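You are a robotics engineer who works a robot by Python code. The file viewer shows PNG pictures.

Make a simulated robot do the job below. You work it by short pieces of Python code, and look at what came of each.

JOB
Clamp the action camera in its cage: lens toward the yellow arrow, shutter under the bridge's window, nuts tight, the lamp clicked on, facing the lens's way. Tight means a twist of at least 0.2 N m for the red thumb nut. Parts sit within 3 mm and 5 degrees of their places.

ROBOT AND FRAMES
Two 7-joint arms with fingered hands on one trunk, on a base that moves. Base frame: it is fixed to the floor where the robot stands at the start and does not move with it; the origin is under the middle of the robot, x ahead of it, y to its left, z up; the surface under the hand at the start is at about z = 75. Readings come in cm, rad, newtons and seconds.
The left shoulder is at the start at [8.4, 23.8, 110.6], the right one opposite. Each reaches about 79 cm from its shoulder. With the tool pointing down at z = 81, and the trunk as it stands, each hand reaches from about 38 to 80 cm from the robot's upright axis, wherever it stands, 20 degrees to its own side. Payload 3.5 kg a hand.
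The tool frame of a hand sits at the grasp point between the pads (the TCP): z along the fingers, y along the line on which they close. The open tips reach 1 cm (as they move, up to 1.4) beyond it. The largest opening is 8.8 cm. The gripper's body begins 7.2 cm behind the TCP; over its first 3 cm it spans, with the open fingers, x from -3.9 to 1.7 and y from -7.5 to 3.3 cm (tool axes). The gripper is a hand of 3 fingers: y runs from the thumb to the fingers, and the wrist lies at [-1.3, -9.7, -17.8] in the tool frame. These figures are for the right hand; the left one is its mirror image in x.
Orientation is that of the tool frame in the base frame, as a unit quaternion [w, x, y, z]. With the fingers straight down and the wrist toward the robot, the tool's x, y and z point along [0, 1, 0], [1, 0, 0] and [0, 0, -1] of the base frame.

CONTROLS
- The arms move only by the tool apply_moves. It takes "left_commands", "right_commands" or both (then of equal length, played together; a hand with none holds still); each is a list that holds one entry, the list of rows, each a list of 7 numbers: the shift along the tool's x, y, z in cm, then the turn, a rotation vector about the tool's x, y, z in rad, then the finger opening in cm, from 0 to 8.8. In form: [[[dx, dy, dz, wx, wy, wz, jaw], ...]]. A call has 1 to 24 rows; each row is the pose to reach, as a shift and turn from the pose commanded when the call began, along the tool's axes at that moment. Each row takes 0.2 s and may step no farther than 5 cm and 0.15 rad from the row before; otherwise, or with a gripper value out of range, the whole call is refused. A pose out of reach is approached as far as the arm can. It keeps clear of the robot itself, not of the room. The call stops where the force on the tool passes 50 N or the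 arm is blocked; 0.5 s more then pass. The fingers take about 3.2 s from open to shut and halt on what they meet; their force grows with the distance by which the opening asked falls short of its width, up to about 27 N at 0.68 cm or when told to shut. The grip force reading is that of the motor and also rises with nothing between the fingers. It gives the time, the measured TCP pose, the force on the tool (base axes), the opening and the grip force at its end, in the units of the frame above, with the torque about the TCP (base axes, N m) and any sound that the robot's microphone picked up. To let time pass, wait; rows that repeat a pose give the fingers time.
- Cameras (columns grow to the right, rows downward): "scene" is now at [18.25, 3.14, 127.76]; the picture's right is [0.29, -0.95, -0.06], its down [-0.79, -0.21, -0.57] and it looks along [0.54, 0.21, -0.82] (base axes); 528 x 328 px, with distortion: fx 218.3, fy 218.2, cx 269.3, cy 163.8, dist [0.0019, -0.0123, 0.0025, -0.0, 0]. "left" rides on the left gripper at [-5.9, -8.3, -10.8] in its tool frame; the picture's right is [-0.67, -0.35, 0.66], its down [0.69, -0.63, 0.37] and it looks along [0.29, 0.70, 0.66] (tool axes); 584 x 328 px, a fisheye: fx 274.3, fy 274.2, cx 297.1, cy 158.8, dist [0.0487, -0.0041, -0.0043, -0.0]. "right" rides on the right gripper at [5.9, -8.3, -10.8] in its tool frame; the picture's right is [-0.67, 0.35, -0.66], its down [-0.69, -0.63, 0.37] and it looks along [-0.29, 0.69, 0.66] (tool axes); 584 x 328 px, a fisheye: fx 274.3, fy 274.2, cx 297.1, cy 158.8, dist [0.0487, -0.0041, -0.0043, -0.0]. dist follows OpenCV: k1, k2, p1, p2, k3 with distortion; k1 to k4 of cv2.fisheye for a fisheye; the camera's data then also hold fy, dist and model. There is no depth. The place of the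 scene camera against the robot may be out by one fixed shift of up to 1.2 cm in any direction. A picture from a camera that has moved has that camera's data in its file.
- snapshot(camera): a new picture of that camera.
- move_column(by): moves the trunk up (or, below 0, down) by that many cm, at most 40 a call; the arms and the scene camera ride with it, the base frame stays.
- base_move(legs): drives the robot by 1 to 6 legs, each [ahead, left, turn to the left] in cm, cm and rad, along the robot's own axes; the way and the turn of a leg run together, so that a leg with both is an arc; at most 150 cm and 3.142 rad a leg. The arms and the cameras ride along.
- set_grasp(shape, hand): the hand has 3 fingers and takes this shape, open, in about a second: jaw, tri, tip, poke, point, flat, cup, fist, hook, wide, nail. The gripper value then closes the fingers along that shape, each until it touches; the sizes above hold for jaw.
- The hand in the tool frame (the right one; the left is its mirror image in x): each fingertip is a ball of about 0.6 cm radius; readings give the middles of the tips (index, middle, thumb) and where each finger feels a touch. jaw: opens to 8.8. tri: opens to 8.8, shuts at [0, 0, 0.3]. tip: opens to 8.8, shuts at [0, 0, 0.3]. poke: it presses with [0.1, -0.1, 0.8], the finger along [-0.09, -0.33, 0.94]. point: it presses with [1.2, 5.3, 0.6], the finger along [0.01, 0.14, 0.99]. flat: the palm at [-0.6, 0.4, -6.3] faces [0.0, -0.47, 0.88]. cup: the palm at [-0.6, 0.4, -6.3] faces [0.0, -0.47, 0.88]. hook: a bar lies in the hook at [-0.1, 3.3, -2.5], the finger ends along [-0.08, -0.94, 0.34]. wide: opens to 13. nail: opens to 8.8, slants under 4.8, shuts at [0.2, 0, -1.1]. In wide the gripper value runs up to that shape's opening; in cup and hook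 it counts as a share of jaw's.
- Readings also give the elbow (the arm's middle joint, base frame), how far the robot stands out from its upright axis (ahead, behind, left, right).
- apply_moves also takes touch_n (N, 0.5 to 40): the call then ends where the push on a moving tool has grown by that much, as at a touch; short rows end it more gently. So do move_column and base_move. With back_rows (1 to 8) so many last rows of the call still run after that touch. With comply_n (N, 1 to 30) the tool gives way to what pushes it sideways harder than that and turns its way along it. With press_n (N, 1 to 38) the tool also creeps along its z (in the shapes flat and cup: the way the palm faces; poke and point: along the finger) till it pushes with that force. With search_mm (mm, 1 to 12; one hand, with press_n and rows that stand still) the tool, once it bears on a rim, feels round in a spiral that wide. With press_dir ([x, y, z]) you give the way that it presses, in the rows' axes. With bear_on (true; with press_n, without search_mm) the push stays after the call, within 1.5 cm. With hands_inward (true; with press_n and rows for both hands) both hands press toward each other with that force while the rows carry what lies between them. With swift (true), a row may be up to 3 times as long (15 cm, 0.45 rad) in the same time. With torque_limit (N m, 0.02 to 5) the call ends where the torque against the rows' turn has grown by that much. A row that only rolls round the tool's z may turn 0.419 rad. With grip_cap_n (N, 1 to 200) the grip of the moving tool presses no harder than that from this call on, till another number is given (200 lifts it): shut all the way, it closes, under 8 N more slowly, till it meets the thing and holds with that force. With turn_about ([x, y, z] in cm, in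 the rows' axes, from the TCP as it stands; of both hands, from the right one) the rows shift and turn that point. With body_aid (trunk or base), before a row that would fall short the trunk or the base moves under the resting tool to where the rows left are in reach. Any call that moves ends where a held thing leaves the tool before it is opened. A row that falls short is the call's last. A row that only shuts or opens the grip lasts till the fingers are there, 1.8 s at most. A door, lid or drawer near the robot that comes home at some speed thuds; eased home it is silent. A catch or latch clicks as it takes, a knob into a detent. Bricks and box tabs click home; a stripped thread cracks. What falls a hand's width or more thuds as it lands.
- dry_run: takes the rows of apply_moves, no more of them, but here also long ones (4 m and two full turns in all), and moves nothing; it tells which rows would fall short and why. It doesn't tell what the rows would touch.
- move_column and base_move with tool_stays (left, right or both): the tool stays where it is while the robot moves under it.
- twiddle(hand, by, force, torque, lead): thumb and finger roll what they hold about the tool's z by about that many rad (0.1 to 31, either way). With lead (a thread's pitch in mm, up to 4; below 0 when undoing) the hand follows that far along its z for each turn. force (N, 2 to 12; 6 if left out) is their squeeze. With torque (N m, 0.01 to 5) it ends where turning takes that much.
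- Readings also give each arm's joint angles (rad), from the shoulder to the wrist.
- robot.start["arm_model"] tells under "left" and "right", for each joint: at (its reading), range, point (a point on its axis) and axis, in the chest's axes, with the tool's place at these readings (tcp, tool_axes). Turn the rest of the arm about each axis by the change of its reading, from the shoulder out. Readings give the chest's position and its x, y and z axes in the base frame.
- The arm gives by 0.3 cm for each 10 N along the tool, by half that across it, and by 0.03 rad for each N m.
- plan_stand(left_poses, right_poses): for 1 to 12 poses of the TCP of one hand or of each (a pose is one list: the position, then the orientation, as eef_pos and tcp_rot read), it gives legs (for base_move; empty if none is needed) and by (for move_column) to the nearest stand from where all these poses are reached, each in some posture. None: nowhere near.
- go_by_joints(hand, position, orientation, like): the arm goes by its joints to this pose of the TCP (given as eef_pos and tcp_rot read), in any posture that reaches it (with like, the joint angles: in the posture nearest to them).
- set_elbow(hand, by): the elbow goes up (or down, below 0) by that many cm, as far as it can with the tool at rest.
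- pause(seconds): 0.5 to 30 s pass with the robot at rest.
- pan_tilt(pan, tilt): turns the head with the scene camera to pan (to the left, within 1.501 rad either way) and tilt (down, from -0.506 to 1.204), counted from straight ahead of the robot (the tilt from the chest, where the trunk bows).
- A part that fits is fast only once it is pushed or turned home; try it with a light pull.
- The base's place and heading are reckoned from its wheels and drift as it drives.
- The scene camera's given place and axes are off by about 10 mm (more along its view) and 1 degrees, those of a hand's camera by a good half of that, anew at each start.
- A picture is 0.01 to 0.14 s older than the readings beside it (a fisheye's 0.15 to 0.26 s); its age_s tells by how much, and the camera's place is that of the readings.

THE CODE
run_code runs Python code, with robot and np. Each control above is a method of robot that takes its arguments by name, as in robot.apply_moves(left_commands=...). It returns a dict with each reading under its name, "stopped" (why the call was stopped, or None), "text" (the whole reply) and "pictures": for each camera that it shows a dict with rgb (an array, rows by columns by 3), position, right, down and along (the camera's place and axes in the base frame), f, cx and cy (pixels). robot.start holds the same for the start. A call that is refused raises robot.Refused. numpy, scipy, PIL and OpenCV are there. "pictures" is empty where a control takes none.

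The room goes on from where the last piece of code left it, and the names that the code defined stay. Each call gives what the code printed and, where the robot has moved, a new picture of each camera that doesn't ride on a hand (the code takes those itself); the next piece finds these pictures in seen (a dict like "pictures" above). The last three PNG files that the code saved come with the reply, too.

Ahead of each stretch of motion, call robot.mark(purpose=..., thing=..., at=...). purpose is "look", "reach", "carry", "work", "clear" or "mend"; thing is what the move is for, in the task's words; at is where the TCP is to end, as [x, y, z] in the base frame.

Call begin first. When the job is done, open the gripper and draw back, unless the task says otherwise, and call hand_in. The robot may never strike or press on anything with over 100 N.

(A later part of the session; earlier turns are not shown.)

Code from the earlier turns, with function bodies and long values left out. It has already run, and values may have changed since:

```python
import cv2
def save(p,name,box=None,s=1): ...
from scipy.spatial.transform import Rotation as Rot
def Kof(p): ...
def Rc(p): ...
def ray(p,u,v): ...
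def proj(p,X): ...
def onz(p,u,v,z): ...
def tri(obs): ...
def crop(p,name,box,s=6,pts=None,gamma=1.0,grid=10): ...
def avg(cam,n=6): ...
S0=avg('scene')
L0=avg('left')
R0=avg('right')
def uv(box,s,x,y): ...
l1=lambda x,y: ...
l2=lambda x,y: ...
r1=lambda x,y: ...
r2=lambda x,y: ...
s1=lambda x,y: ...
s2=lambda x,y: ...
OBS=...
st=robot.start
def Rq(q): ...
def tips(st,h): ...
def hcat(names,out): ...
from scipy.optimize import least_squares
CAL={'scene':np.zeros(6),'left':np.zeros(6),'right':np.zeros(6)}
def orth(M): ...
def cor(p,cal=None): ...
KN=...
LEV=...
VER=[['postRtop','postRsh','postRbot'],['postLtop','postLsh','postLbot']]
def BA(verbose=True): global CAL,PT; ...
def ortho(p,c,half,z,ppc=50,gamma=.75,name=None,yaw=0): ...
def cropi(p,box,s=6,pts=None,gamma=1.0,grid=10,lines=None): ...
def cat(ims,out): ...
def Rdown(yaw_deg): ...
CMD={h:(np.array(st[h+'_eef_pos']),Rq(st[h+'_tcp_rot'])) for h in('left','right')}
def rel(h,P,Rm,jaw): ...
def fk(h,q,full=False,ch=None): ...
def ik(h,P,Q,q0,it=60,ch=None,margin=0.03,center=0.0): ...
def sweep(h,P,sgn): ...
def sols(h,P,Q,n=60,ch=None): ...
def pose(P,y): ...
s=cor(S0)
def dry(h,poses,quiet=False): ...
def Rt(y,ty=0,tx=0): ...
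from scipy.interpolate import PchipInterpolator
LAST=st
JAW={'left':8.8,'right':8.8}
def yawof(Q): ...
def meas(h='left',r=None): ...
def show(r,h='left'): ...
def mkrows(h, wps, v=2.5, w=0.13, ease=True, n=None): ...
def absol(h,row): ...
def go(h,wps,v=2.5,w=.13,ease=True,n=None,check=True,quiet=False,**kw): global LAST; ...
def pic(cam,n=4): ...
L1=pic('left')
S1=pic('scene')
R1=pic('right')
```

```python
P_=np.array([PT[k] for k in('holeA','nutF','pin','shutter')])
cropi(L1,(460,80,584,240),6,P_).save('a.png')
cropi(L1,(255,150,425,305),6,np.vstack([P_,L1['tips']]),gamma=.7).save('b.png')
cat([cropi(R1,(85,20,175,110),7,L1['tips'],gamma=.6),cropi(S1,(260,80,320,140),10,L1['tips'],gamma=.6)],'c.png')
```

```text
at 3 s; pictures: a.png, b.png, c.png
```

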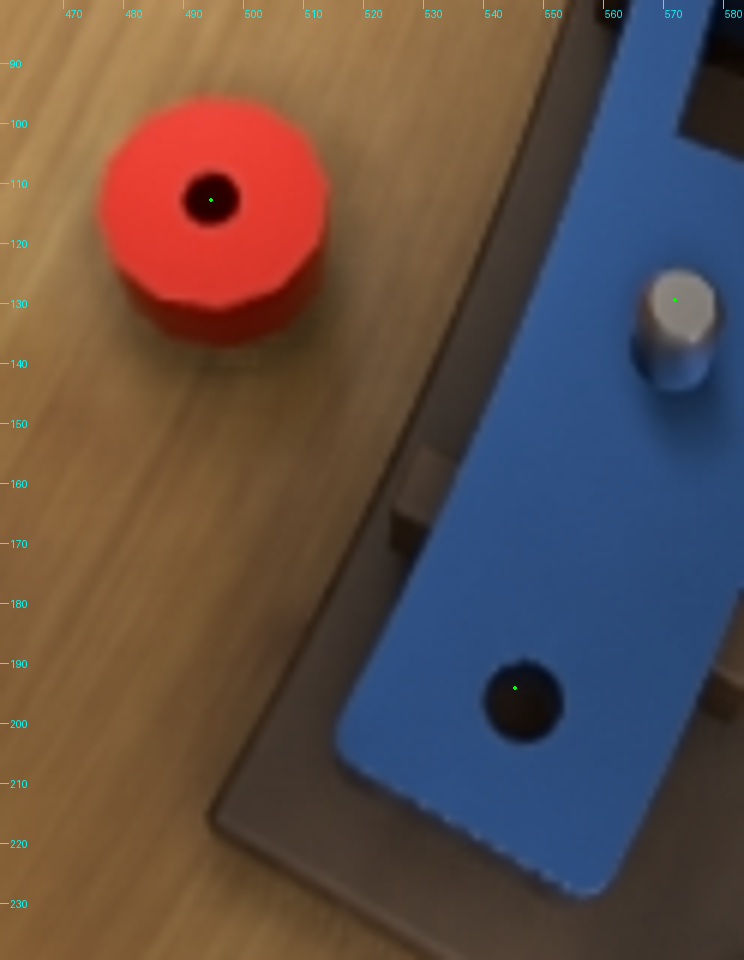

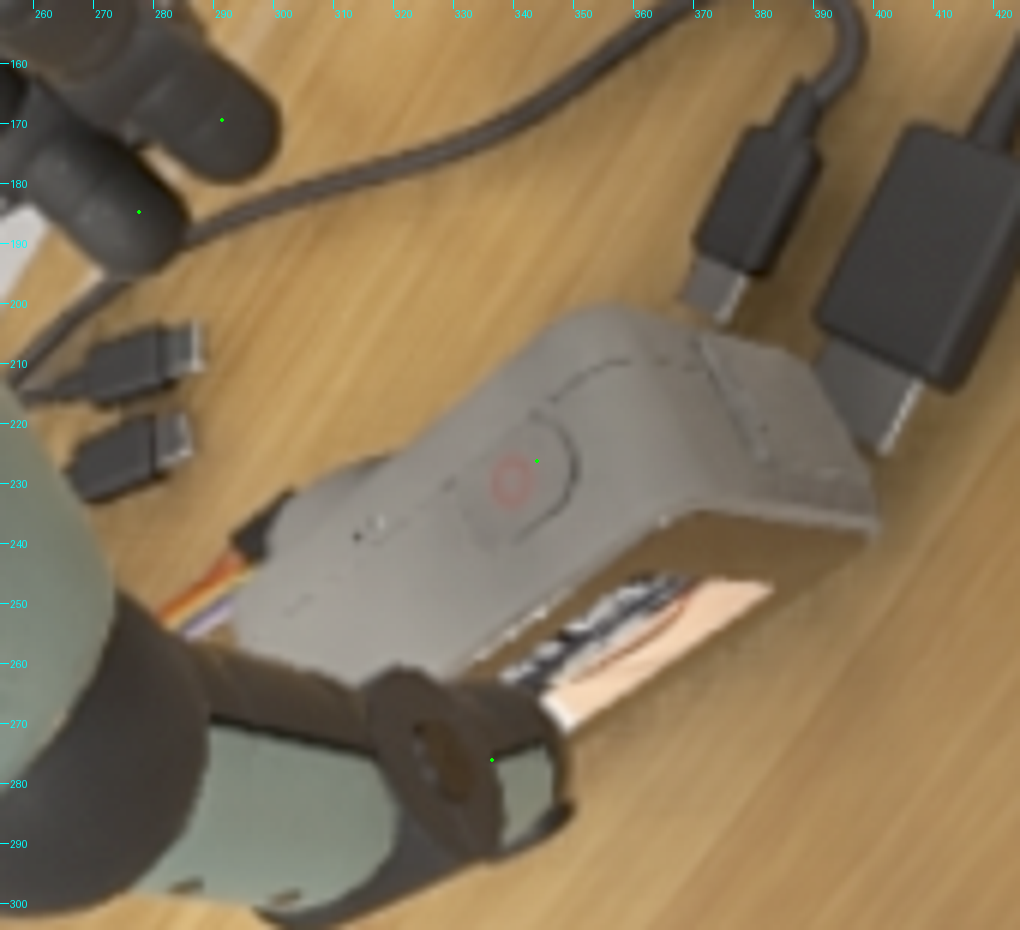

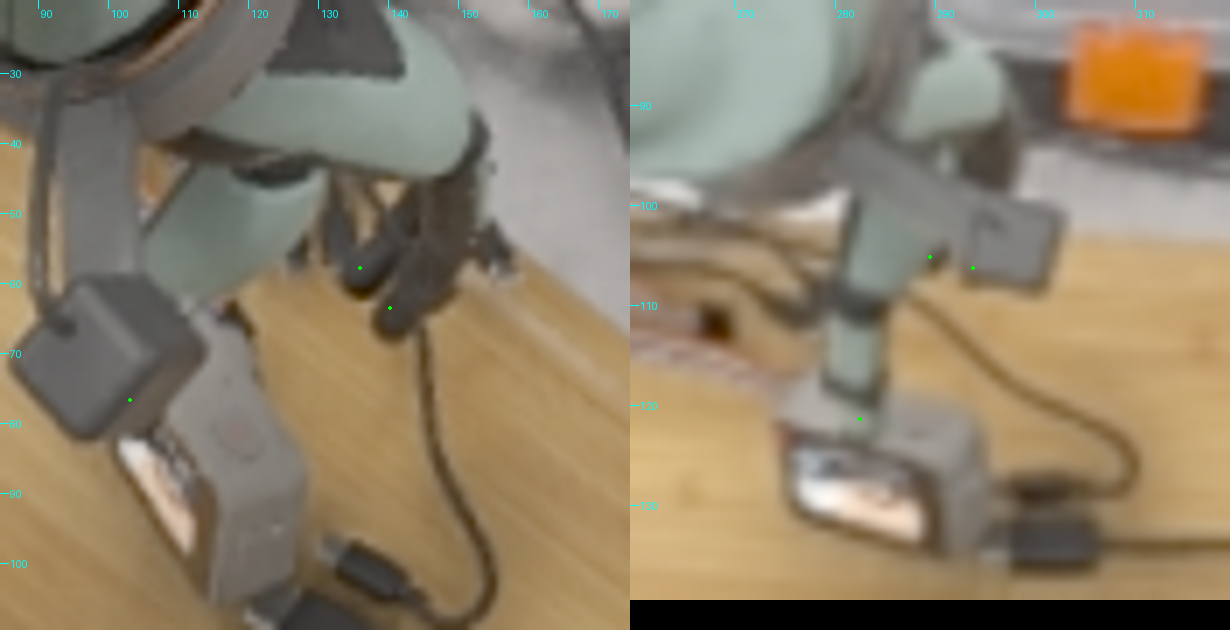

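```python
def ob(p,box,s): return lambda x,y:(p,*uv(box,s,x,y))
L1['sig']=1.0;R1['sig']=.7
a=ob(L1,(460,80),6);b=ob(L1,(255,150),6);c=ob(R1,(85,20),7)
OBS['holeA'].append(a(524,702));OBS['nutF'].append(a(211,199));OBS['pin'].append(a(683,305));OBS['shutter'].append(b(511,482))
OBS['mat2']=[a(213,818),l1(613,528),s1(362,399)]
KN+=[(*b(226,128),L1['tips'][0],1.5),(*b(135,220),L1['tips'][1],1.5),(*c(393,319),L1['tips'][0],1.),(*c(358,278),L1['tips'][1],1.)]
BA()
def boxl(c,yaw,dx,dy,z0,z1):
    a=np.radians(yaw);u=np.array([np.cos(a),np.sin(a)]);v=np.array([-u[1],u[0]])
    C=[np.array(c)+u*i*dx/2+v*j*dy/2 for i,j in((1,1),(1,-1),(-1,-1),(-1,1),(1,1))]
    o=[]
    for z in(z0,z1):
        for i in range(4): o.append(np.linspace([*C[i],z],[*C[i+1],z],6))
    for i in range(4): o.append(np.linspace([*C[i],z0],[*C[i],z1],4))
    return o
def around(p,X,half,s,**kw):
    u,v=proj(cor(p),X)[0].round().astype(int); box=(int(u-half),int(v-half),int(u+half),int(v+half)); print('box',box,s); return cropi(p,box,s,**kw)
sh=PT['shutter']; cc=sh[:2]+1.45*np.array([.15,.989])
B=boxl(cc,-8.6,2.35,6.2,sh[2]-4.5,sh[2]-.05);X=[*cc,sh[2]-2.2];print(cc)
cat([around(L0,X,30,9,lines=B),around(R0,X,30,9,lines=B),around(S0,X,18,15,lines=B)],'a.png');around(L1,X,75,6,lines=B).save('b.png')
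```

```text
cost 17.52015427896588 177
scene [-0.     1.549 -0.341 -0.006 -0.015 -0.012] [0.306 0.214 0.11  0.004 0.005 0.004]
left [-0.157 -0.564  0.969  0.002 -0.001 -0.001] [0.061 0.063 0.179 0.003 0.002 0.003]
right [ 0.068  0.082 -0.477  0.005 -0.007  0.012] [0.125 0.116 0.228 0.004 0.005 0.003]
holeA [54.36  5.83 79.97] [0.14 0.07 0.24] [(0.1, -0.1), (-0.2, 0.2), (-0.1, -0.1), (-0.3, -0.1)]
holeB [55.91 -4.01 79.98] [0.17 0.09 0.24] [(-0.0, 0.0), (0.1, 0.2), (-0.2, -0.1)]
nutF [60.09  2.78 78.49] [0.18 0.08 0.27] [(0.1, -0.0), (0.1, 0.1), (-0.0, -0.2), (-0.1, 0.3)]
nutN [49.84  6.68 79.17] [0.15 0.09 0.26] [(-0.1, -0.1), (-0.1, 0.1), (-0.0, -0.0)]
mat1 [44.39  6.08 77.3 ] [0.14 0.1  0.27] [(-0.1, -0.1), (-0.1, -0.1), (0.2, 0.2)]
pin [54.9   2.34 80.79] [0.15 0.08 0.23] [(0.3, 0.1), (0.3, -0.3), (-0.1, 0.2), (0.0, -0.0)]
shutter [61.48 14.53 82.08] [0.17 0.09 0.22] [(-0.2, -0.0), (-0.5, -0.2), (0.1, 0.1), (0.4, -0.5)]
baseFR [49.31 17.99 78.4 ] [0.13 0.1  0.21] [(0.0, -0.1), (-0.2, 0.1), (-0.0, -0.3)]
baseFL [51.96 32.5  78.41] [0.15 0.13 0.21] [(-0.2, 0.0), (-0.0, 0.1), (0.2, 0.3)]
baseNL [42.02 34.25 78.4 ] [0.14 0.14 0.22] [(0.0, -0.2), (-0.3, 0.1)]
baseNR [39.36 19.8  78.39] [0.13 0.12 0.22] [(0.2, -0.0), (-0.3, -0.5)]
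arrow [40.76 27.07 78.4 ] [0.13 0.12 0.22] [(-0.0, -0.2), (-0.4, 0.2)]
postRtop [44.8  21.25 85.19] [0.12 0.1  0.19] [(0.4, 0.5), (0.1, 0.1), (0.6, -0.9)]
postLtop [46.65 31.1  85.19] [0.13 0.11 0.2 ] [(-0.3, 0.2), (0.3, -0.1)]
postRsh [44.79 21.26 82.93] [0.12 0.1  0.2 ] [(-0.0, 0.1), (0.1, 0.2), (-0.1, -0.3)]
postLsh [46.65 31.11 82.93] [0.13 0.11 0.2 ] [(0.1, -0.2), (0.0, -0.1)]
postRbot [44.79 21.25 78.4 ] [0.12 0.1  0.21] [(-0.2, 0.1), (0.1, -0.4), (0.1, 0.5)]
postLbot [46.66 31.1  78.41] [0.13 0.11 0.21] [(0.0, 0.1), (0.2, 0.5)]
mat2 [56.32  7.99 77.65] [0.16 0.08 0.29] [(0.4, -0.1), (-0.2, -0.0), (-0.2, 0.1)]
[61.7  15.96]
box (419, 74, 479, 134) 9
box (82, 53, 142, 113) 9
box (266, 108, 302, 144) 15
box (267, 173, 417, 323) 6
at 3 s; pictures: a.png, b.png
```

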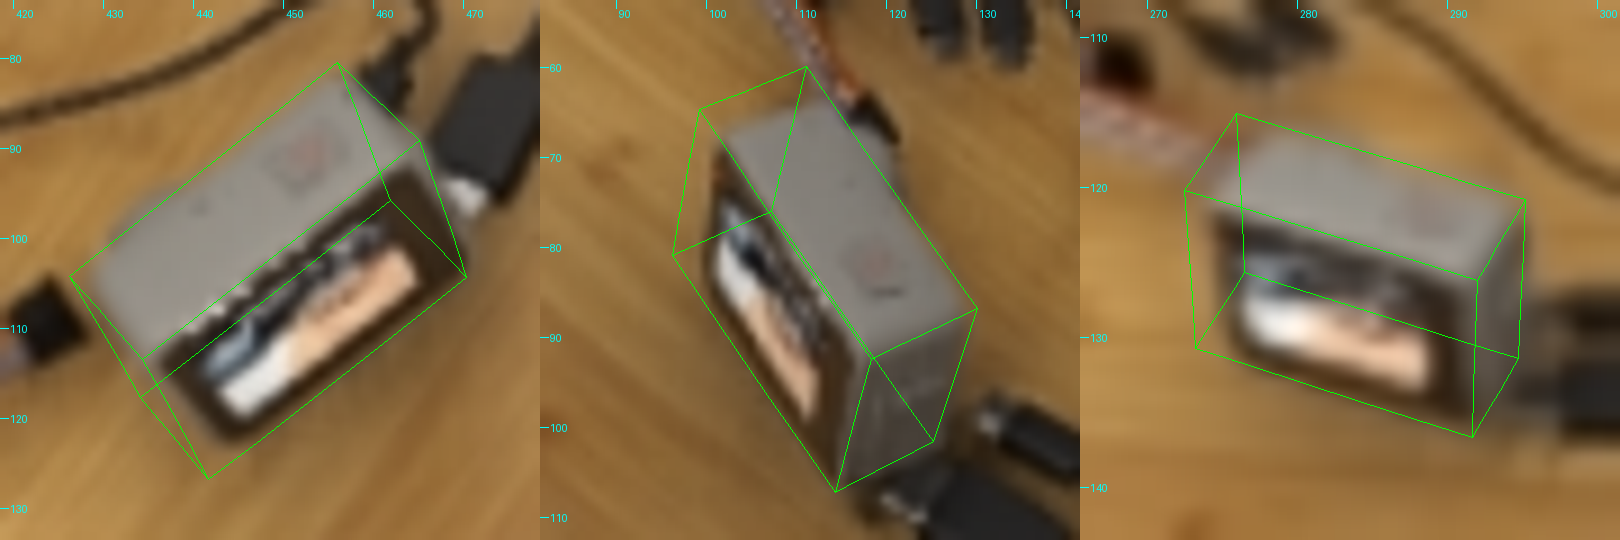

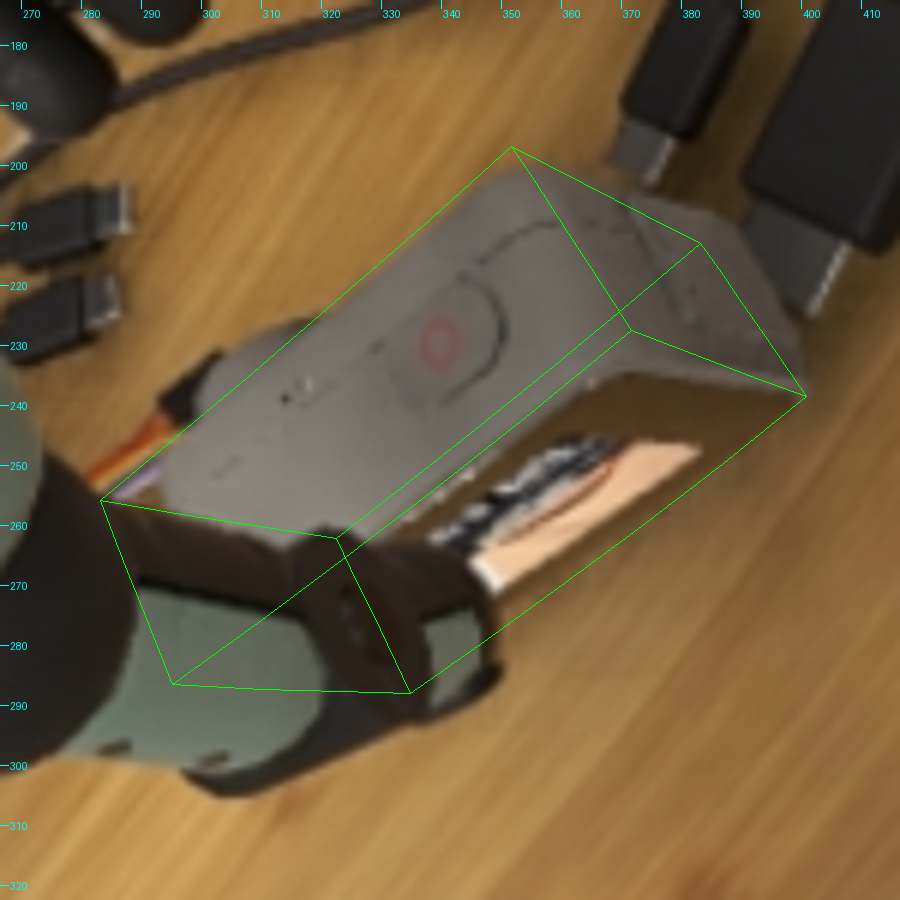

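```python
robot.mark(purpose='reach',thing='action camera',at=[61.5,14.65,80.5])
r=go('left',[((61.5,14.65,80.5),-8.6,3.8)],v=1.5,quiet=True)
def grip(h,j,cap=None,n=1,**kw):
    global LAST
    if cap: kw['grip_cap_n']=cap
    r=robot.apply_moves(**{h+'_commands':[[[0,0,0,0,0,0,j]]*n]},**kw); LAST=r; JAW[h]=j
    if r['stopped'] or 'press_n' in kw: CMD[h]=meas(h,r)
    print('stopped',r['stopped']); show(r,h); return r
print(r['stopped'],r['left_ft_force'])
r=grip('left',0,16)
L2=pic('left');R2=pic('right')
cat([around(L2,X,85,5,lines=B),around(R2,X,40,10,lines=B)],'a.png')
```

```text
None [0.1, -0.4, -0.5]
stopped None
time: 6.3
left_eef_pos: [61.4, 14.71, 80.42]
left_tcp_rot: [-0.002, 0.757, 0.653, 0.002]
left_ft_force: [0.6, 0.0, -0.9]
left_mean force: [-0.13, -0.1, -0.11]
left_ft_torque: [0.0, -0.01, 0.01]
left_opening: 2.05
left_finger_force: 15.2
left_shape: jaw
left_fingertips: [[-0.44, 1.54, 0.24], [0.88, 1.55, 0.27], [-0.06, -1.63, 0.21]]
left_touch: [[-0.47, 1.14, 0.41], [1.03, 1.23, 0.28], [0.05, -1.23, 0.22]]
left_joint angles: [1.035, 0.733, -0.82, 1.587, 1.044, -1.422, 1.204]
left_elbow: [31.25, 37.75, 97.14]
left joints allow a turn about the tool's z of: [1.745, -1.92]
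robot x, y, heading: [-0.57, -0.08, 0.005]
chest position: [3.2, 0.05, 110.73]
yaw -8.44 z axis [ 0.     0.006 -1.   ] cmd [61.5  14.65 80.5 ] -8.60
box (213, 152, 383, 322) 5
box (72, 43, 152, 123) 10
at 6 s; pictures: scene, a.png
```

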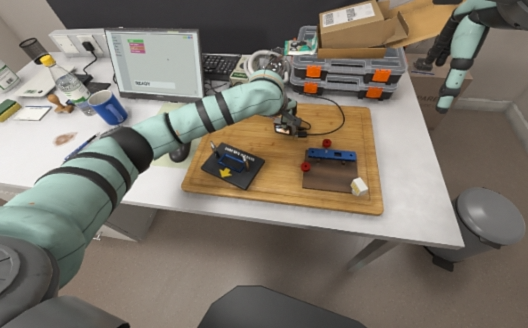

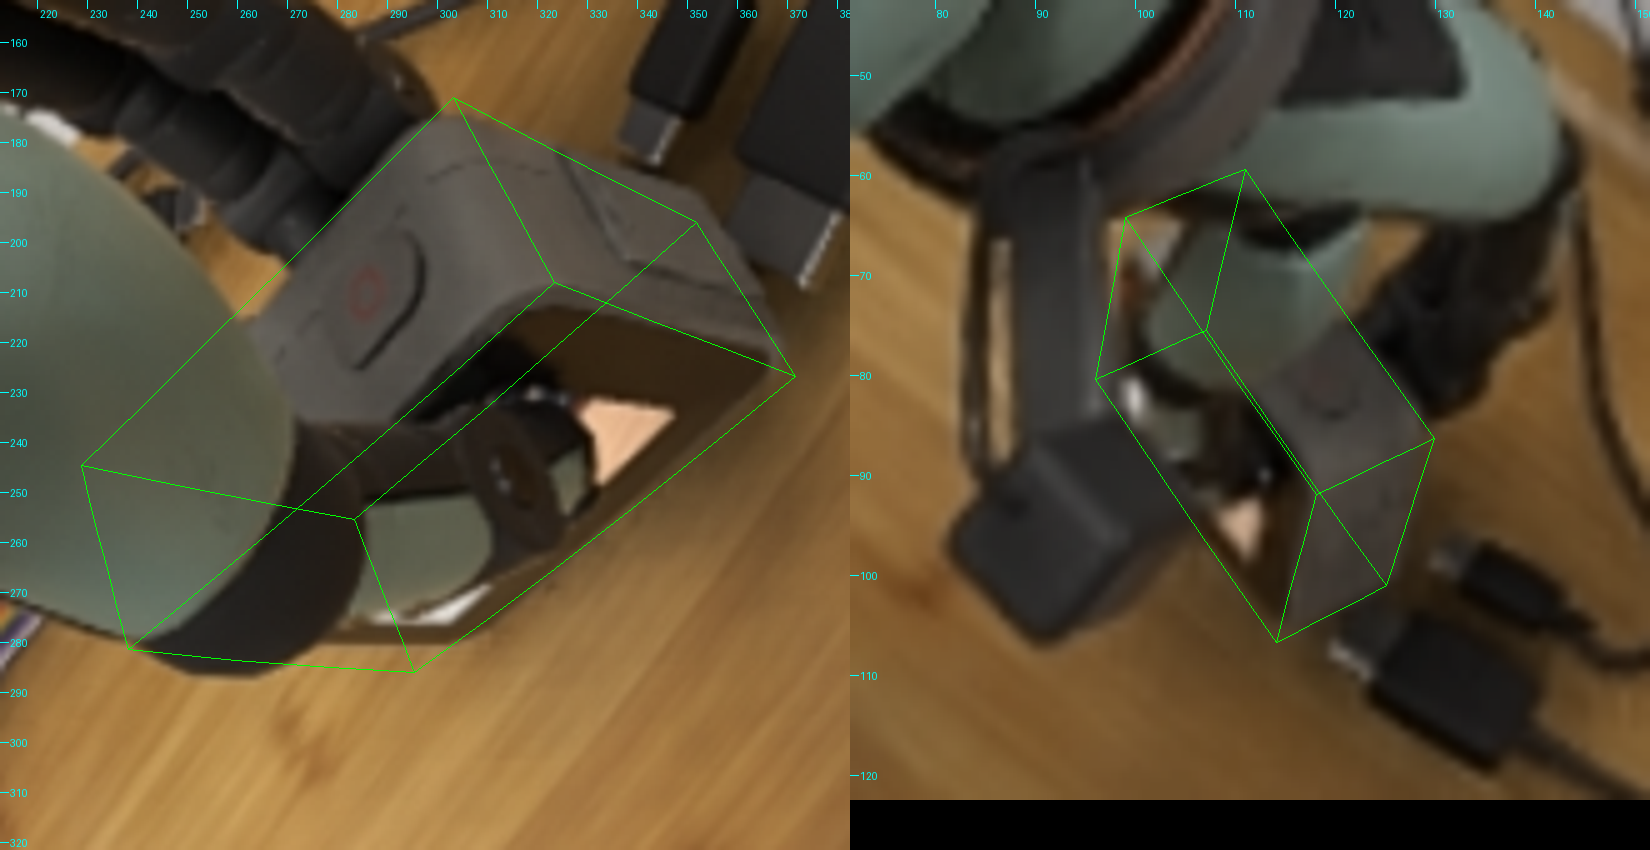

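```python
robot.mark(purpose='carry',thing='action camera',at=[45.93,27.31,83.2])
W=[((61.2,15,83.8),-10,0),((58.5,19,84),-58,0),((56,22.5,84),-105,0),((53,25.3,84),-150,0),((49.9,26.6,83.8),-186,0),((45.93,27.31,83.2),-190.7,0)]
r=go('left',W,v=2,w=.14)
L3=pic('left');S3=pic('scene');R3=pic('right')
save(L3,'l.png',None,2)
```

```text
32 rows; stopped: None
time: 14.3
left_eef_pos: [45.87, 27.19, 83.31]
left_tcp_rot: [0.001, -0.638, 0.77, -0.002]
left_ft_force: [0.0, 0.6, -1.0]
left_ft_torque: [0.03, 0.02, 0.0]
left_opening: 1.99
left_finger_force: 16.0
left_shape: jaw
left_fingertips: [[-0.51, 1.55, 0.27], [0.88, 1.55, 0.27], [-0.05, -1.64, 0.2]]
left_touch: [[-0.51, 1.28, 0.27], [1.07, 1.3, 0.28], [0.02, -1.15, 0.27]]
left_joint angles: [1.401, 1.019, -1.351, 1.499, 2.759, -2.367, -1.653]
left_elbow: [32.66, 41.52, 108.83]
left joints allow a turn about the tool's z of: [1.92, -2.443]
robot x, y, heading: [-0.57, -0.08, 0.005]
chest position: [3.2, 0.08, 110.74]
yaw 169.29 z axis [ 0.004 -0.002 -1.   ] cmd [45.93 27.31 83.2 ] 169.30
at 14 s; pictures: scene, l.png
```

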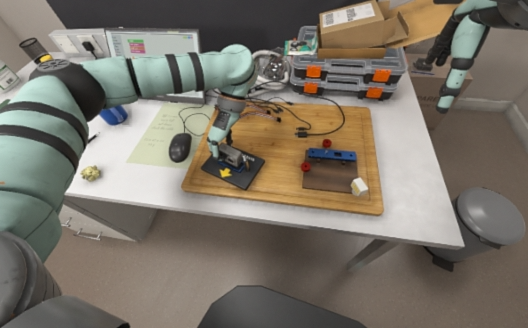

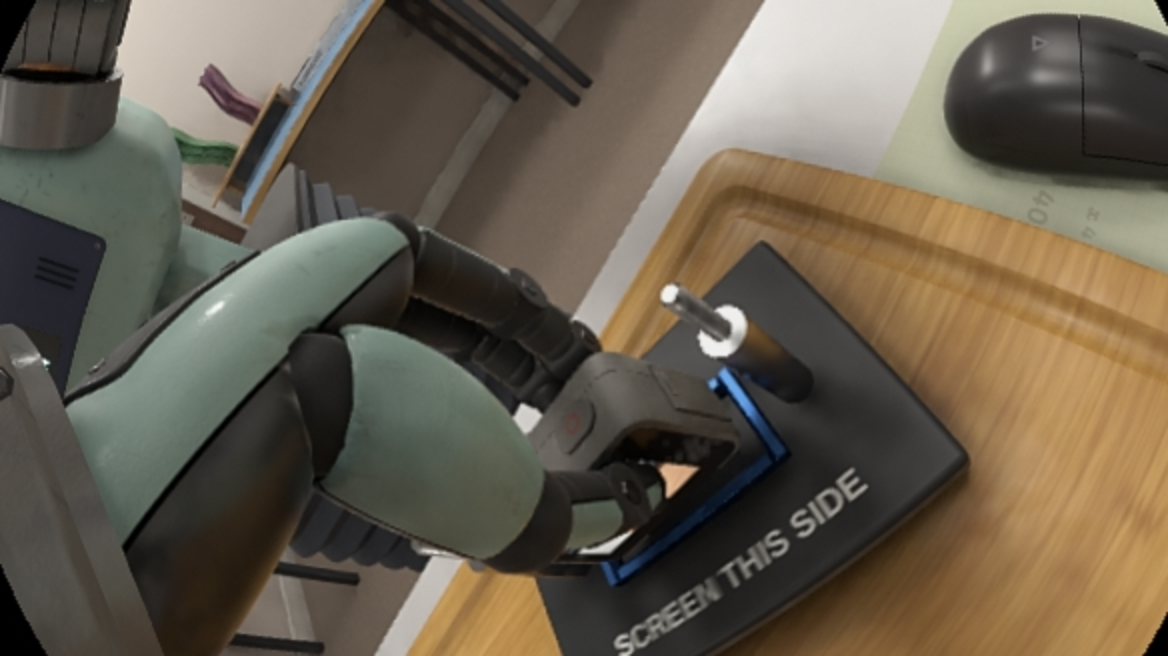

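```python
P_=np.array(list(PT.values()))
def inhand(p,lines_tool):
    P,Q=p['tcp'] if isinstance(p,dict) else p; return [P+l@Q.T for l in lines_tool]
Bt=boxl((1.15,0),0,6.2,2.35,-1.5,3.0)
cropi(L3,(280,105,495,328),5,P_,gamma=.7,lines=inhand(L3,Bt)).save('a.png')
X=[45.7,26.2,81]
cat([around(S3,X,30,12,gamma=.7,pts=P_,lines=inhand(L3,Bt)),cropi(R3,(0,40,60,140),7,P_,gamma=.7,lines=inhand(L3,Bt))],'b.png')
cat([cropi(L2,(250,160,390,300),5,gamma=.7,lines=inhand(L2,Bt)),cropi(L3,(250,160,390,300),5,gamma=.7,lines=inhand(L3,Bt))],'c.png')
```

```text
box (200, 128, 260, 188) 12
at 14 s; pictures: a.png, b.png, c.png
```

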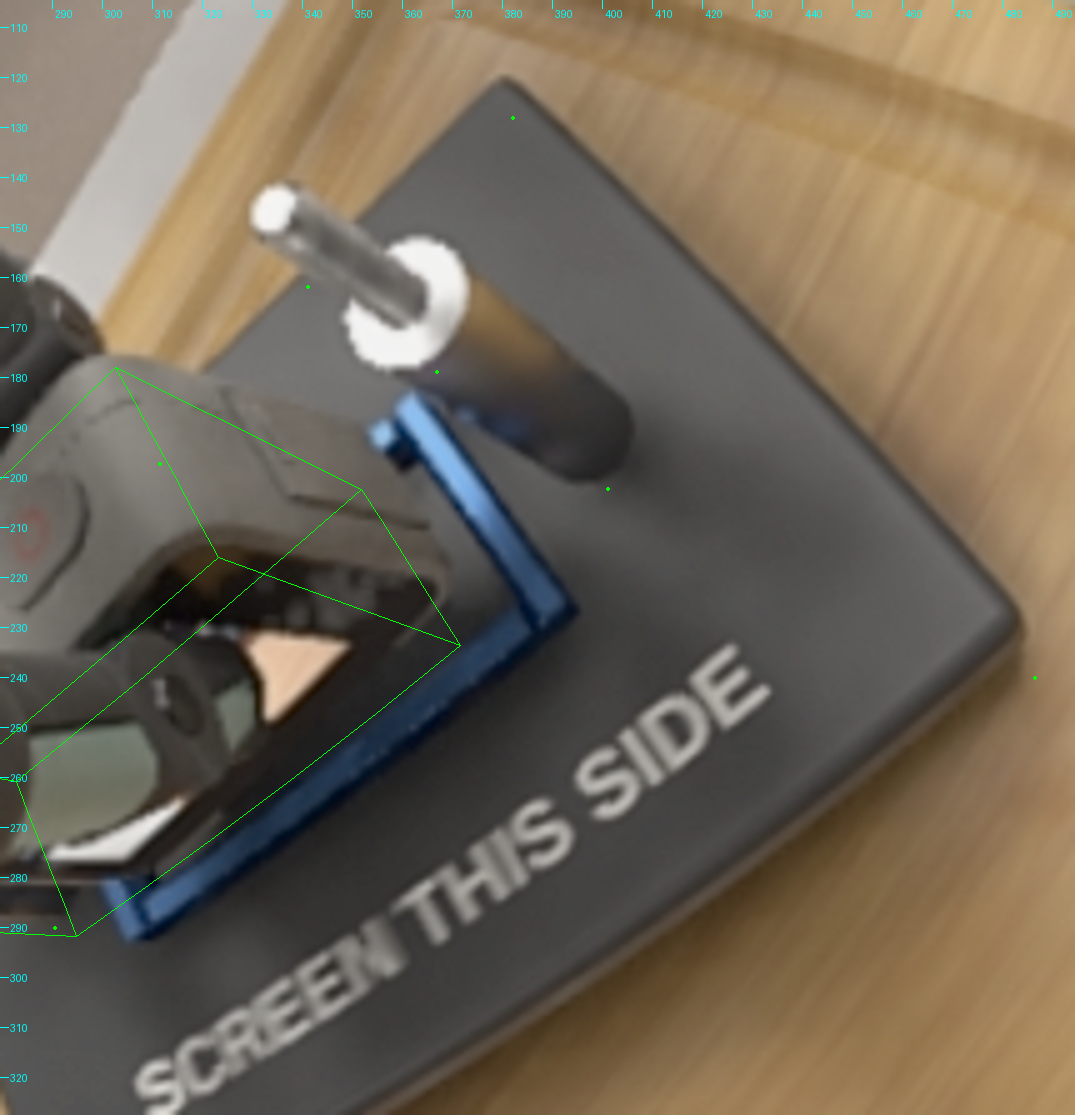

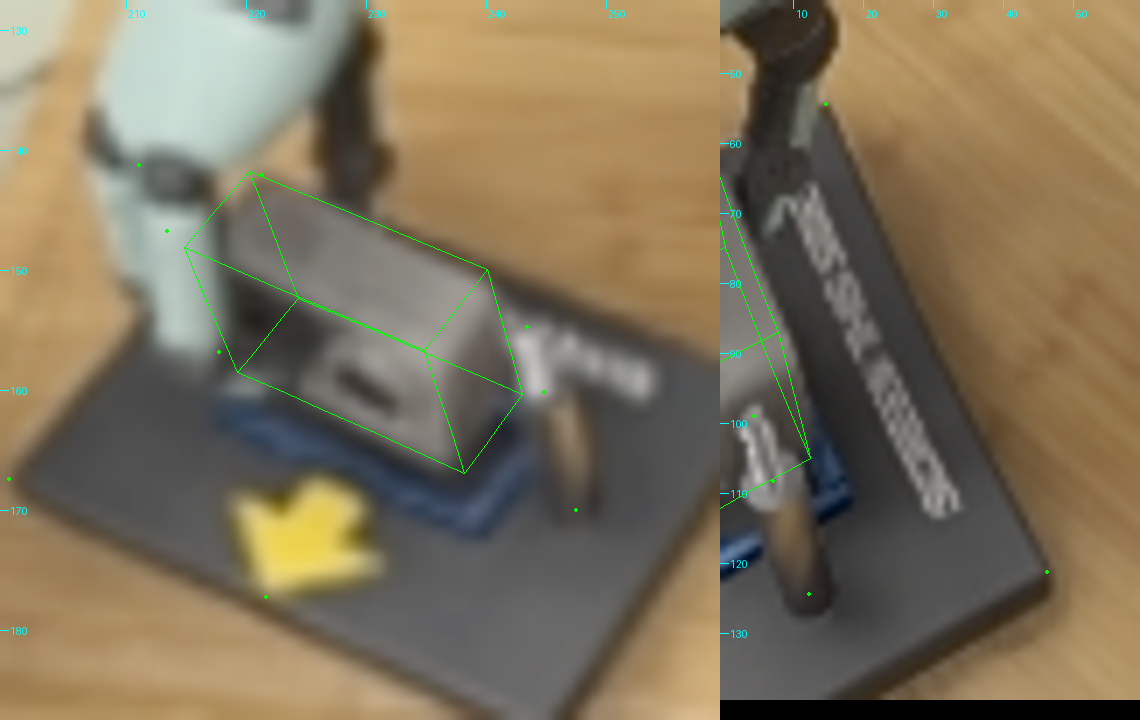

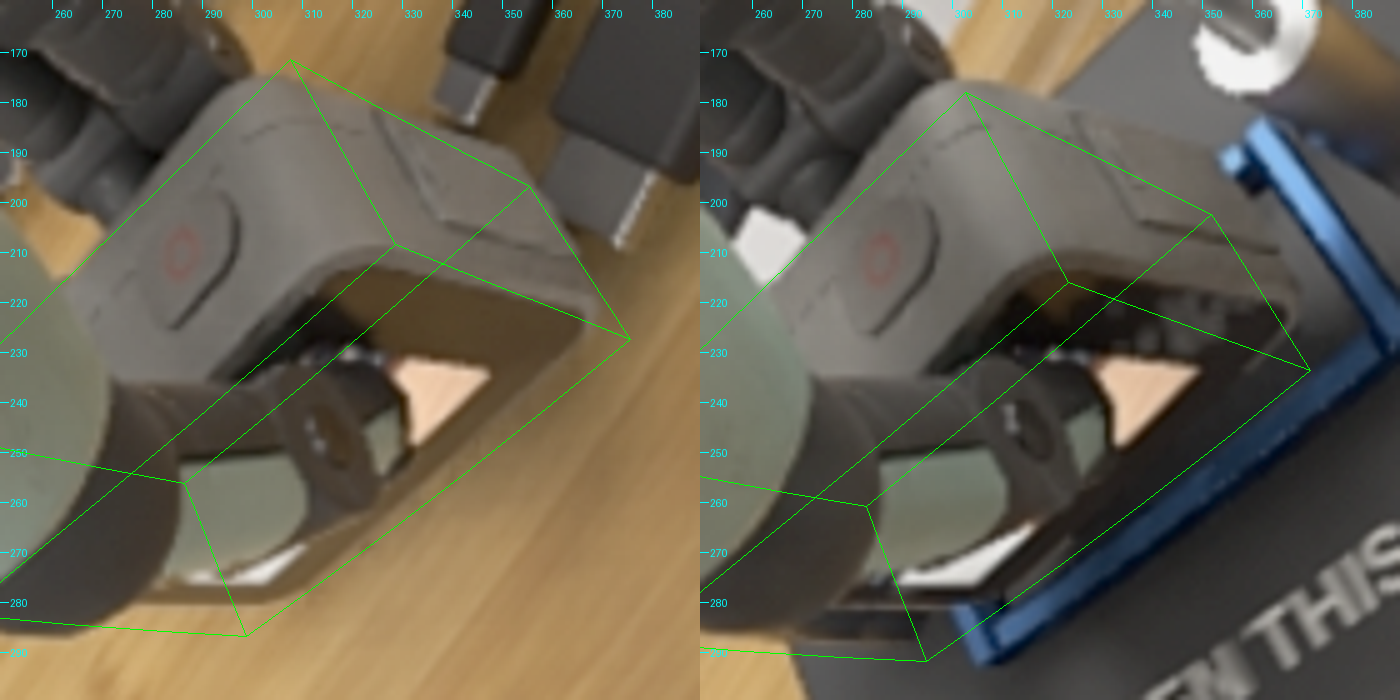

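```python
L0['tcp']=meas('left',st)
for p in(L0,L1,L2,L3):
    P,Q=p['tcp']; print(Q.T@(p['position']-P),(Q.T@Rc(p)).T.ravel(),p['position'])
R0['tcp']=meas('right',st)
for p in(R0,R1,R2,R3):
    P,Q=p['tcp']; print(Q.T@(p['position']-P),P,p['position'],p['along'])
for p in(S0,S1,S3): print(p['position'],p['along'])
```

```text
[ -5.756  -8.426 -10.65 ] [-0.667 -0.35   0.657  0.688 -0.628  0.364  0.285  0.696  0.66 ] [ 36.15  27.04 118.99]
[ -5.654  -8.609 -10.678] [-0.671 -0.349  0.654  0.685 -0.628  0.368  0.283  0.695  0.661] [52.32 10.25 95.75]
[ -5.677  -8.363 -10.909] [-0.669 -0.351  0.655  0.687 -0.628  0.366  0.283  0.695  0.661] [52.29 10.26 91.3 ]
[ -6.009  -8.2   -10.8  ] [-0.671 -0.349  0.655  0.686 -0.628  0.368  0.283  0.695  0.66 ] [55.   31.59 94.14]
[  6.023  -8.083 -10.717] [ 46.14  -8.83 109.52] [ 38.07  -2.83 120.26] [ 0.694 -0.284 -0.661]
[  6.008  -8.058 -10.747] [ 46.16  -8.88 109.48] [ 38.1   -2.88 120.23] [ 0.693 -0.285 -0.662]
[  6.008  -8.058 -10.747] [ 46.17  -8.88 109.48] [ 38.11  -2.88 120.23] [ 0.693 -0.285 -0.662]
[  6.018  -8.089 -10.724] [ 46.16  -8.87 109.53] [ 38.1   -2.86 120.28] [ 0.693 -0.285 -0.662]
[ 18.25   3.14 127.76] [ 0.537  0.213 -0.816]
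[ 18.37   3.05 127.74] [ 0.536  0.214 -0.817]
[ 18.37   3.09 127.75] [ 0.536  0.214 -0.817]
at 14 s; pictures: none, as the robot has not moved
```

```python
from scipy.sparse import lil_matrix
def cor(p,cal=None,d=None):
    if p.get('cord'): return p
    c=(cal or CAL)[p['cam']]; M=orth(Rc(p)); q=dict(p); d=p.get('d',np.zeros(6)) if d is None else d
    q['position']=p['position']+M@c[:3]+d[:3]
    M=M@cv2.Rodrigues(c[3:]+d[3:])[0]; q['right'],q['down'],q['along']=M.T; q['cord']=True; return q
ZFIX={}
def BA(verbose=True,only=None):
    global CAL,PT
    keys=list(OBS); X0=np.array([PT[k] if k in PT else tri([(cor(p),u,v) for p,u,v in OBS[k]])[0] for k in keys])
    cams=['scene','left','right']; pics={}
    for i,k in enumerate(keys):
        for p,u,v in OBS[k]: pics.setdefault(id(p),[p,[],[]])[1].append((i,u,v))
    for p,u,v,X,s in KN: pics.setdefault(id(p),[p,[],[]])[2].append((u,v,*X,s))
    pics=[(p,np.array(a),np.array(b)) for p,a,b in pics.values()]; n=len(pics); ix={k:i for i,k in enumerate(keys)}
    def un(x): return {c:x[6*i:6*i+6] for i,c in enumerate(cams)},x[18:18+6*n].reshape(-1,6),x[18+6*n:].reshape(-1,3)
    def f(x):
        cal,D,P=un(x); r=[]
        for (p,a,b),d in zip(pics,D):
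            c=cor(p,cal,d)
            if len(a): r.append(((proj(c,P[a[:,0].astype(int)])-a[:,1:])/p.get('sig',.5)).ravel())
            if len(b): r.append(((proj(c,b[:,2:5])-b[:,:2])/b[:,5:]).ravel())
            r.append(d/([.12]*3+[.003]*3))
        for g in LEV: r.append([(P[ix[k]][2]-P[ix[g[0]]][2])/.05 for k in g[1:]])
        for g in VER:
            for k in g[1:]: r.append((P[ix[k]][:2]-P[ix[g[0]]][:2])/.03)
        for k,(z,s) in ZFIX.items(): r.append([(P[ix[k]][2]-z)/s])
        r.append(cal['scene']/([1.2]*3+[.017]*3))
        for c in cams[1:]: r.append(cal[c]/([.6]*3+[.01]*3))
        return np.concatenate(r)
    s=least_squares(f,np.r_[np.concatenate([CAL[c] for c in cams]),np.concatenate([p.get('d',np.zeros(6)) for p,_,_ in pics]),X0.ravel()],loss='soft_l1',f_scale=1.5,x_scale='jac',max_nfev=40)
    CAL,D,P=un(s.x); PT=dict(zip(keys,P)); sc,_,sp=un(np.sqrt(np.diag(np.linalg.inv(s.jac.T@s.jac))))
    print('cost',s.cost,len(s.fun))
    for c in cams: print(c,CAL[c],sc[c])
    for (p,_,_),d in zip(pics,D):
        p['d']=d
        if verbose: print(' ',p['cam'],p['position'],d)
    for k in keys:
        if only is None or k in only: print(k,PT[k].round(2),sp[ix[k]].round(2),[tuple(float(a) for a in np.round(proj(cor(p),PT[k])[0]-[u,v],1)) for p,u,v in OBS[k]])
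L3['sig']=1.;a=ob(L3,(280,105),5)
OBS['postLtop'].append(a(274,210));OBS['postLsh'].append(a(406,303));OBS['postLbot'].append(a(590,436));OBS['baseNL'].append(a(505,74));OBS['baseFL'].append(a(1025,618))
OBS['pkFL']=[a(576,607),l2(277,496)]; OBS['pkFR']=[a(128,942),l2(592,300),r2(150,528)];OBS['pkNL']=[a(414,391),l2(354,651)]
LEV.append(['pkFL','pkFR','pkNL'])
BA()
```

```text
cost 23.46903749217615 239
scene [-0.07   1.455 -0.44  -0.008 -0.016 -0.009] [0.336 0.247 0.162 0.005 0.006 0.005]
left [-0.081 -0.384  0.741  0.003 -0.004  0.002] [0.121 0.114 0.139 0.005 0.004 0.004]
right [ 0.108 -0.006 -0.631  0.001 -0.007  0.012] [0.168 0.163 0.251 0.005 0.005 0.004]
  left [ 36.15  27.04 118.99] [ 0.055 -0.052  0.059  0.001  0.    -0.001]
  right [ 38.07  -2.83 120.26] [-0.038  0.013  0.004 -0.    -0.001  0.   ]
  scene [ 18.25   3.14 127.76] [-0.011 -0.003 -0.003 -0.    -0.    -0.   ]
  left [52.32 10.25 95.75] [ 0.087 -0.091  0.018  0.001 -0.     0.001]
  left [55.   31.59 94.14] [ 0.107 -0.211 -0.092 -0.002 -0.001  0.001]
  right [ 38.1   -2.88 120.23] [ 0.025 -0.01   0.013  0.     0.001  0.   ]
holeA [54.18  5.86 80.05] [0.13 0.07 0.21] [(0.0, -0.2), (-0.1, 0.2), (-0.0, -0.1), (-0.3, 0.1)]
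holeB [55.7  -3.97 80.05] [0.16 0.1  0.21] [(-0.0, -0.0), (0.0, 0.2), (-0.2, -0.1)]
nutF [59.89  2.81 78.58] [0.17 0.09 0.25] [(0.1, -0.0), (0.1, 0.1), (0.0, -0.3), (-0.1, 0.4)]
nutN [49.64  6.74 79.26] [0.13 0.08 0.22] [(-0.1, -0.1), (-0.1, 0.1), (-0.1, -0.0)]
mat1 [44.2   6.16 77.39] [0.12 0.09 0.23] [(-0.1, -0.1), (-0.1, -0.1), (0.2, 0.3)]
pin [54.7   2.38 80.88] [0.14 0.08 0.21] [(0.2, 0.1), (0.3, -0.3), (-0.1, 0.2), (0.0, 0.0)]
shutter [61.33 14.53 82.16] [0.15 0.08 0.2 ] [(-0.2, -0.0), (-0.3, -0.1), (0.2, -0.0), (0.3, -0.2)]
baseFR [49.15 18.05 78.51] [0.11 0.09 0.18] [(0.0, -0.1), (-0.1, 0.1), (-0.0, -0.3)]
baseFL [51.86 32.55 78.51] [0.11 0.1  0.18] [(-0.3, -0.1), (0.2, -0.0), (0.2, 0.2), (-0.3, -0.3)]
baseNL [41.91 34.33 78.5 ] [0.11 0.11 0.18] [(-0.2, -0.2), (-0.4, 0.1), (-0.4, 0.1)]
baseNR [39.21 19.87 78.5 ] [0.11 0.11 0.18] [(0.2, -0.0), (-0.3, -0.5)]
arrow [40.62 27.14 78.51] [0.11 0.11 0.18] [(-0.0, -0.2), (-0.4, 0.3)]
postRtop [44.62 21.3  85.4 ] [0.09 0.08 0.15] [(0.3, 0.3), (-0.1, 0.0), (0.5, -1.0)]
postLtop [46.47 31.11 85.41] [0.09 0.09 0.15] [(-0.2, 0.2), (0.1, -0.1), (0.3, 0.1)]
postRsh [44.62 21.3  83.14] [0.09 0.08 0.16] [(-0.0, -0.1), (-0.0, 0.1), (-0.2, -0.4)]
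postLsh [46.46 31.12 83.15] [0.1  0.09 0.16] [(0.3, -0.2), (-0.1, -0.2), (0.4, 0.1)]
postRbot [44.62 21.3  78.52] [0.09 0.08 0.18] [(-0.1, 0.1), (0.2, -0.3), (0.1, 0.6)]
postLbot [46.48 31.12 78.54] [0.1  0.09 0.18] [(0.4, 0.2), (0.2, 0.6), (0.2, -0.1)]
mat2 [56.16  8.01 77.7 ] [0.14 0.09 0.27] [(0.3, -0.0), (-0.2, -0.0), (-0.1, 0.0)]
pkFL [48.02 29.52 79.17] [0.1  0.1  0.18] [(-0.5, 0.1), (-0.3, 0.0)]
pkFR [46.59 22.27 79.16] [0.1  0.09 0.18] [(-0.3, 0.4), (-0.1, 0.2), (-0.0, 0.0)]
pkNL [44.48 30.16 79.18] [0.11 0.1  0.18] [(0.5, 0.3), (0.2, 0.2)]
at 14 s; pictures: none, as the robot has not moved
```

```python
NOMP={'left':np.array([-5.9,-8.3,-10.8]),'right':np.array([5.9,-8.3,-10.8])}
NOMR={'left':orth(np.mean([p['tcp'][1].T@Rc(p) for p in(L0,L1,L2,L3)],0)),'right':orth(R0['tcp'][1].T@Rc(R0))}
def ctcp(p,withd=True):
    d=p.get('d',np.zeros(6)) if withd else np.zeros(6)
    Q=orth(Rc(p))@cv2.Rodrigues(d[3:])[0]@NOMR[p['cam']].T
    return p['position']+d[:3]-Q@NOMP[p['cam']],Q
def toolcam(p):
    q={k:v for k,v in p.items() if k not in('d','cord')}; q['position']=NOMP[p['cam']].copy(); q['right'],q['down'],q['along']=NOMR[p['cam']].T; q['own']=True; return q
TL=toolcam(L0);TR=toolcam(R0)
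K2=[]
for p,u,v,X_,s in KN:
    if p is L0 or p is L1 or p is R0:
        P,Q=p['tcp']; K2.append((TL if p['cam']=='left' else TR,u,v,Q.T@(X_-P),s))
    else: K2.append((p,u,v,X_,s*1.3))
KN=K2
_cor=cor
def cor(p,cal=None,d=None): return _cor(p,cal,np.zeros(6) if p.get('own') else d)
BA()
for p in(L0,L1,L2,L3): print(ctcp(p)[0]-p['tcp'][0],ctcp(p,False)[0]-p['tcp'][0])
P,Q=ctcp(L3); cg=(PT['postRbot']+PT['postLbot'])/2; print('cage centre in tool',Q.T@(cg-P),Q.T@(PT['postRbot']-PT['postLbot']),Q.T@((PT['pkFR']+PT['pkNL'])/2-P))
Bt=boxl((1.15,0),0,6.2,2.35,-1.5,3.0)
cat([cropi(toolcam(L3),(250,160,400,300),6,gamma=.7,lines=Bt)],'c.png')
```

```text
cost 20.7493807847193 251
scene [ 0.146  1.282 -0.443 -0.012 -0.021 -0.011] [0.383 0.282 0.183 0.006 0.007 0.005]
left [-0.074 -0.262  0.888  0.001 -0.004 -0.001] [0.093 0.092 0.133 0.005 0.005 0.004]
right [ 0.018 -0.179 -0.536  0.    -0.008  0.008] [0.137 0.128 0.245 0.005 0.006 0.004]
  left [ 36.15  27.04 118.99] [-0.027 -0.053  0.04   0.001  0.001 -0.001]
  right [ 38.07  -2.83 120.26] [-0.086  0.025  0.02  -0.    -0.002 -0.   ]
  scene [ 18.25   3.14 127.76] [-0.01  -0.004 -0.003 -0.    -0.001 -0.   ]
  left [52.32 10.25 95.75] [ 0.028 -0.074 -0.025  0.001  0.    -0.   ]
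  left [55.   31.59 94.14] [ 0.038 -0.028 -0.066 -0.001 -0.     0.   ]
  left [ -5.9  -8.3 -10.8] [-0. -0. -0. -0. -0. -0.]
  right [  5.9  -8.3 -10.8] [ 0. -0.  0.  0. -0.  0.]
  right [ 38.1   -2.88 120.23] [ 0.039 -0.022  0.018  0.     0.001  0.001]
holeA [54.16  5.97 79.9 ] [0.13 0.09 0.21] [(0.0, -0.2), (-0.1, 0.2), (-0.1, -0.1), (-0.3, 0.0)]
holeB [55.71 -3.87 79.9 ] [0.17 0.13 0.21] [(-0.0, 0.0), (0.1, 0.2), (-0.2, -0.2)]
nutF [59.88  2.93 78.41] [0.17 0.12 0.25] [(0.1, 0.0), (0.1, 0.1), (-0.0, -0.3), (-0.0, 0.3)]
nutN [49.61  6.83 79.12] [0.13 0.1  0.22] [(-0.1, -0.1), (-0.0, 0.1), (-0.2, -0.0)]
mat1 [44.17  6.23 77.26] [0.13 0.1  0.23] [(-0.0, -0.1), (-0.1, -0.1), (0.1, 0.2)]
pin [54.7   2.49 80.72] [0.14 0.1  0.21] [(0.2, 0.1), (0.3, -0.3), (-0.2, 0.2), (0.1, -0.1)]
shutter [61.27 14.66 81.99] [0.15 0.1  0.21] [(-0.1, 0.0), (-0.4, -0.1), (0.2, 0.0), (0.1, -0.4)]
baseFR [49.07 18.14 78.37] [0.11 0.09 0.17] [(0.0, -0.1), (-0.1, 0.1), (-0.1, -0.3)]
baseFL [51.74 32.65 78.37] [0.11 0.1  0.18] [(-0.3, -0.1), (0.1, -0.1), (0.3, 0.2), (-0.4, -0.3)]
baseNL [41.78 34.4  78.37] [0.12 0.11 0.17] [(-0.2, -0.1), (-0.2, 0.1), (-0.4, 0.1)]
baseNR [39.13 19.94 78.36] [0.11 0.11 0.18] [(0.2, -0.0), (-0.3, -0.4)]
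arrow [40.52 27.2  78.38] [0.11 0.11 0.18] [(-0.1, -0.2), (-0.3, 0.3)]
postRtop [44.55 21.39 85.28] [0.09 0.08 0.14] [(0.3, 0.2), (-0.2, 0.0), (0.4, -0.9)]
postLtop [46.35 31.19 85.29] [0.1  0.09 0.14] [(-0.2, 0.1), (0.1, -0.0), (0.3, -0.1)]
postRsh [44.54 21.39 83.02] [0.09 0.08 0.15] [(-0.0, -0.2), (-0.1, 0.1), (-0.2, -0.4)]
postLsh [46.35 31.2  83.03] [0.1  0.09 0.15] [(0.3, -0.2), (-0.1, -0.1), (0.4, -0.0)]
postRbot [44.54 21.38 78.38] [0.09 0.09 0.17] [(-0.1, 0.1), (0.2, -0.3), (0.1, 0.6)]
postLbot [46.36 31.2  78.4 ] [0.1  0.09 0.17] [(0.4, 0.2), (0.4, 0.7), (0.2, -0.0)]
mat2 [56.12  8.12 77.54] [0.14 0.11 0.27] [(0.3, -0.1), (-0.2, 0.0), (-0.1, 0.0)]
pkFL [47.9  29.61 79.03] [0.1  0.1  0.17] [(-0.5, 0.1), (-0.3, 0.0)]
pkFR [46.5  22.36 79.02] [0.1  0.09 0.17] [(-0.3, 0.4), (-0.1, 0.2), (-0.0, 0.0)]
pkNL [44.37 30.24 79.04] [0.11 0.1  0.17] [(0.5, 0.3), (0.2, 0.2)]
[-0.145  0.101 -0.097] [-0.122  0.169 -0.132]
[-0.241  0.191 -0.155] [-0.272  0.274 -0.128]
[-0.036  0.228  0.104] [-0.036  0.228  0.104]
[-0.032  0.09  -0.069] [-0.077  0.134 -0.004]
cage centre in tool [1.041 0.216 4.853] [ 9.981 -0.024  0.026] [1.039 0.233 4.207]
at 14 s; pictures: c.png
```

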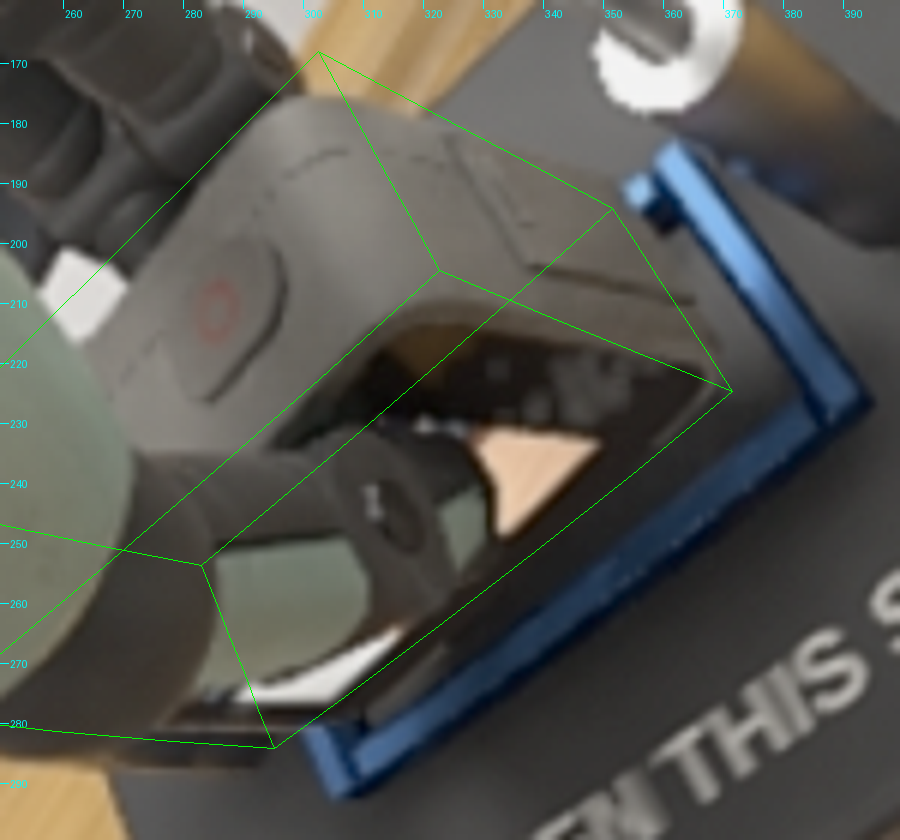

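```python
def tw(d,j=None,h='left',rz=0):
    P,Q=CMD[h]; return (P+Q@np.array(d,float),Q@Rot.from_rotvec([0,0,np.radians(rz)]).as_matrix(),j)
W=[tw((-.08,.24,.6)),tw((-.08,.24,2.3))]
robot.mark(purpose='carry',thing='action camera',at=W[-1][0].round(2).tolist())
r=go('left',W,v=.2,ease=False,touch_n=3)
L4=pic('left');S4=pic('scene')
cat([cropi(L4,(250,120,420,300),5,gamma=.7),around(S4,X,30,12,gamma=.7)],'c.png')
```

```text
12 rows; stopped: stopped in row 9 (left hand): the force on the tool changed by as much as was asked; the commanded pose now lies on the row's line, as far along as the tool got
time: 16.6
left_eef_pos: [45.72, 27.4, 82.09]
left_tcp_rot: [0.002, -0.639, 0.77, 0.0]
left_ft_force: [-0.1, 0.1, -0.5]
left_ft_torque: [-0.02, 0.01, 0.0]
left_opening: 1.83
left_finger_force: 16.2
left_shape: jaw
left_fingertips: [[-0.51, 1.55, 0.27], [0.87, 1.62, 0.29], [-0.03, -1.59, 0.28]]
left_touch: [[-0.51, 1.2, 0.24], [0.86, 1.17, 0.29], [-0.02, -1.18, 0.29]]
left_joint angles: [1.368, 1.011, -1.337, 1.491, 2.721, -2.351, -1.672]
left_elbow: [32.7, 41.25, 107.63]
left joints allow a turn about the tool's z of: [1.92, -2.443]
robot x, y, heading: [-0.57, -0.08, 0.005]
chest position: [3.2, 0.08, 110.74]
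stopped in row 9 (left hand): the force on the tool changed by as much as was asked; the commanded pose now lies on the row's line, as far along as the tool got
yaw 169.38 z axis [ 0.003  0.003 -1.   ] cmd [45.72 27.4  82.09] 169.38
box (201, 127, 261, 187) 12
at 17 s; pictures: scene, c.png
```

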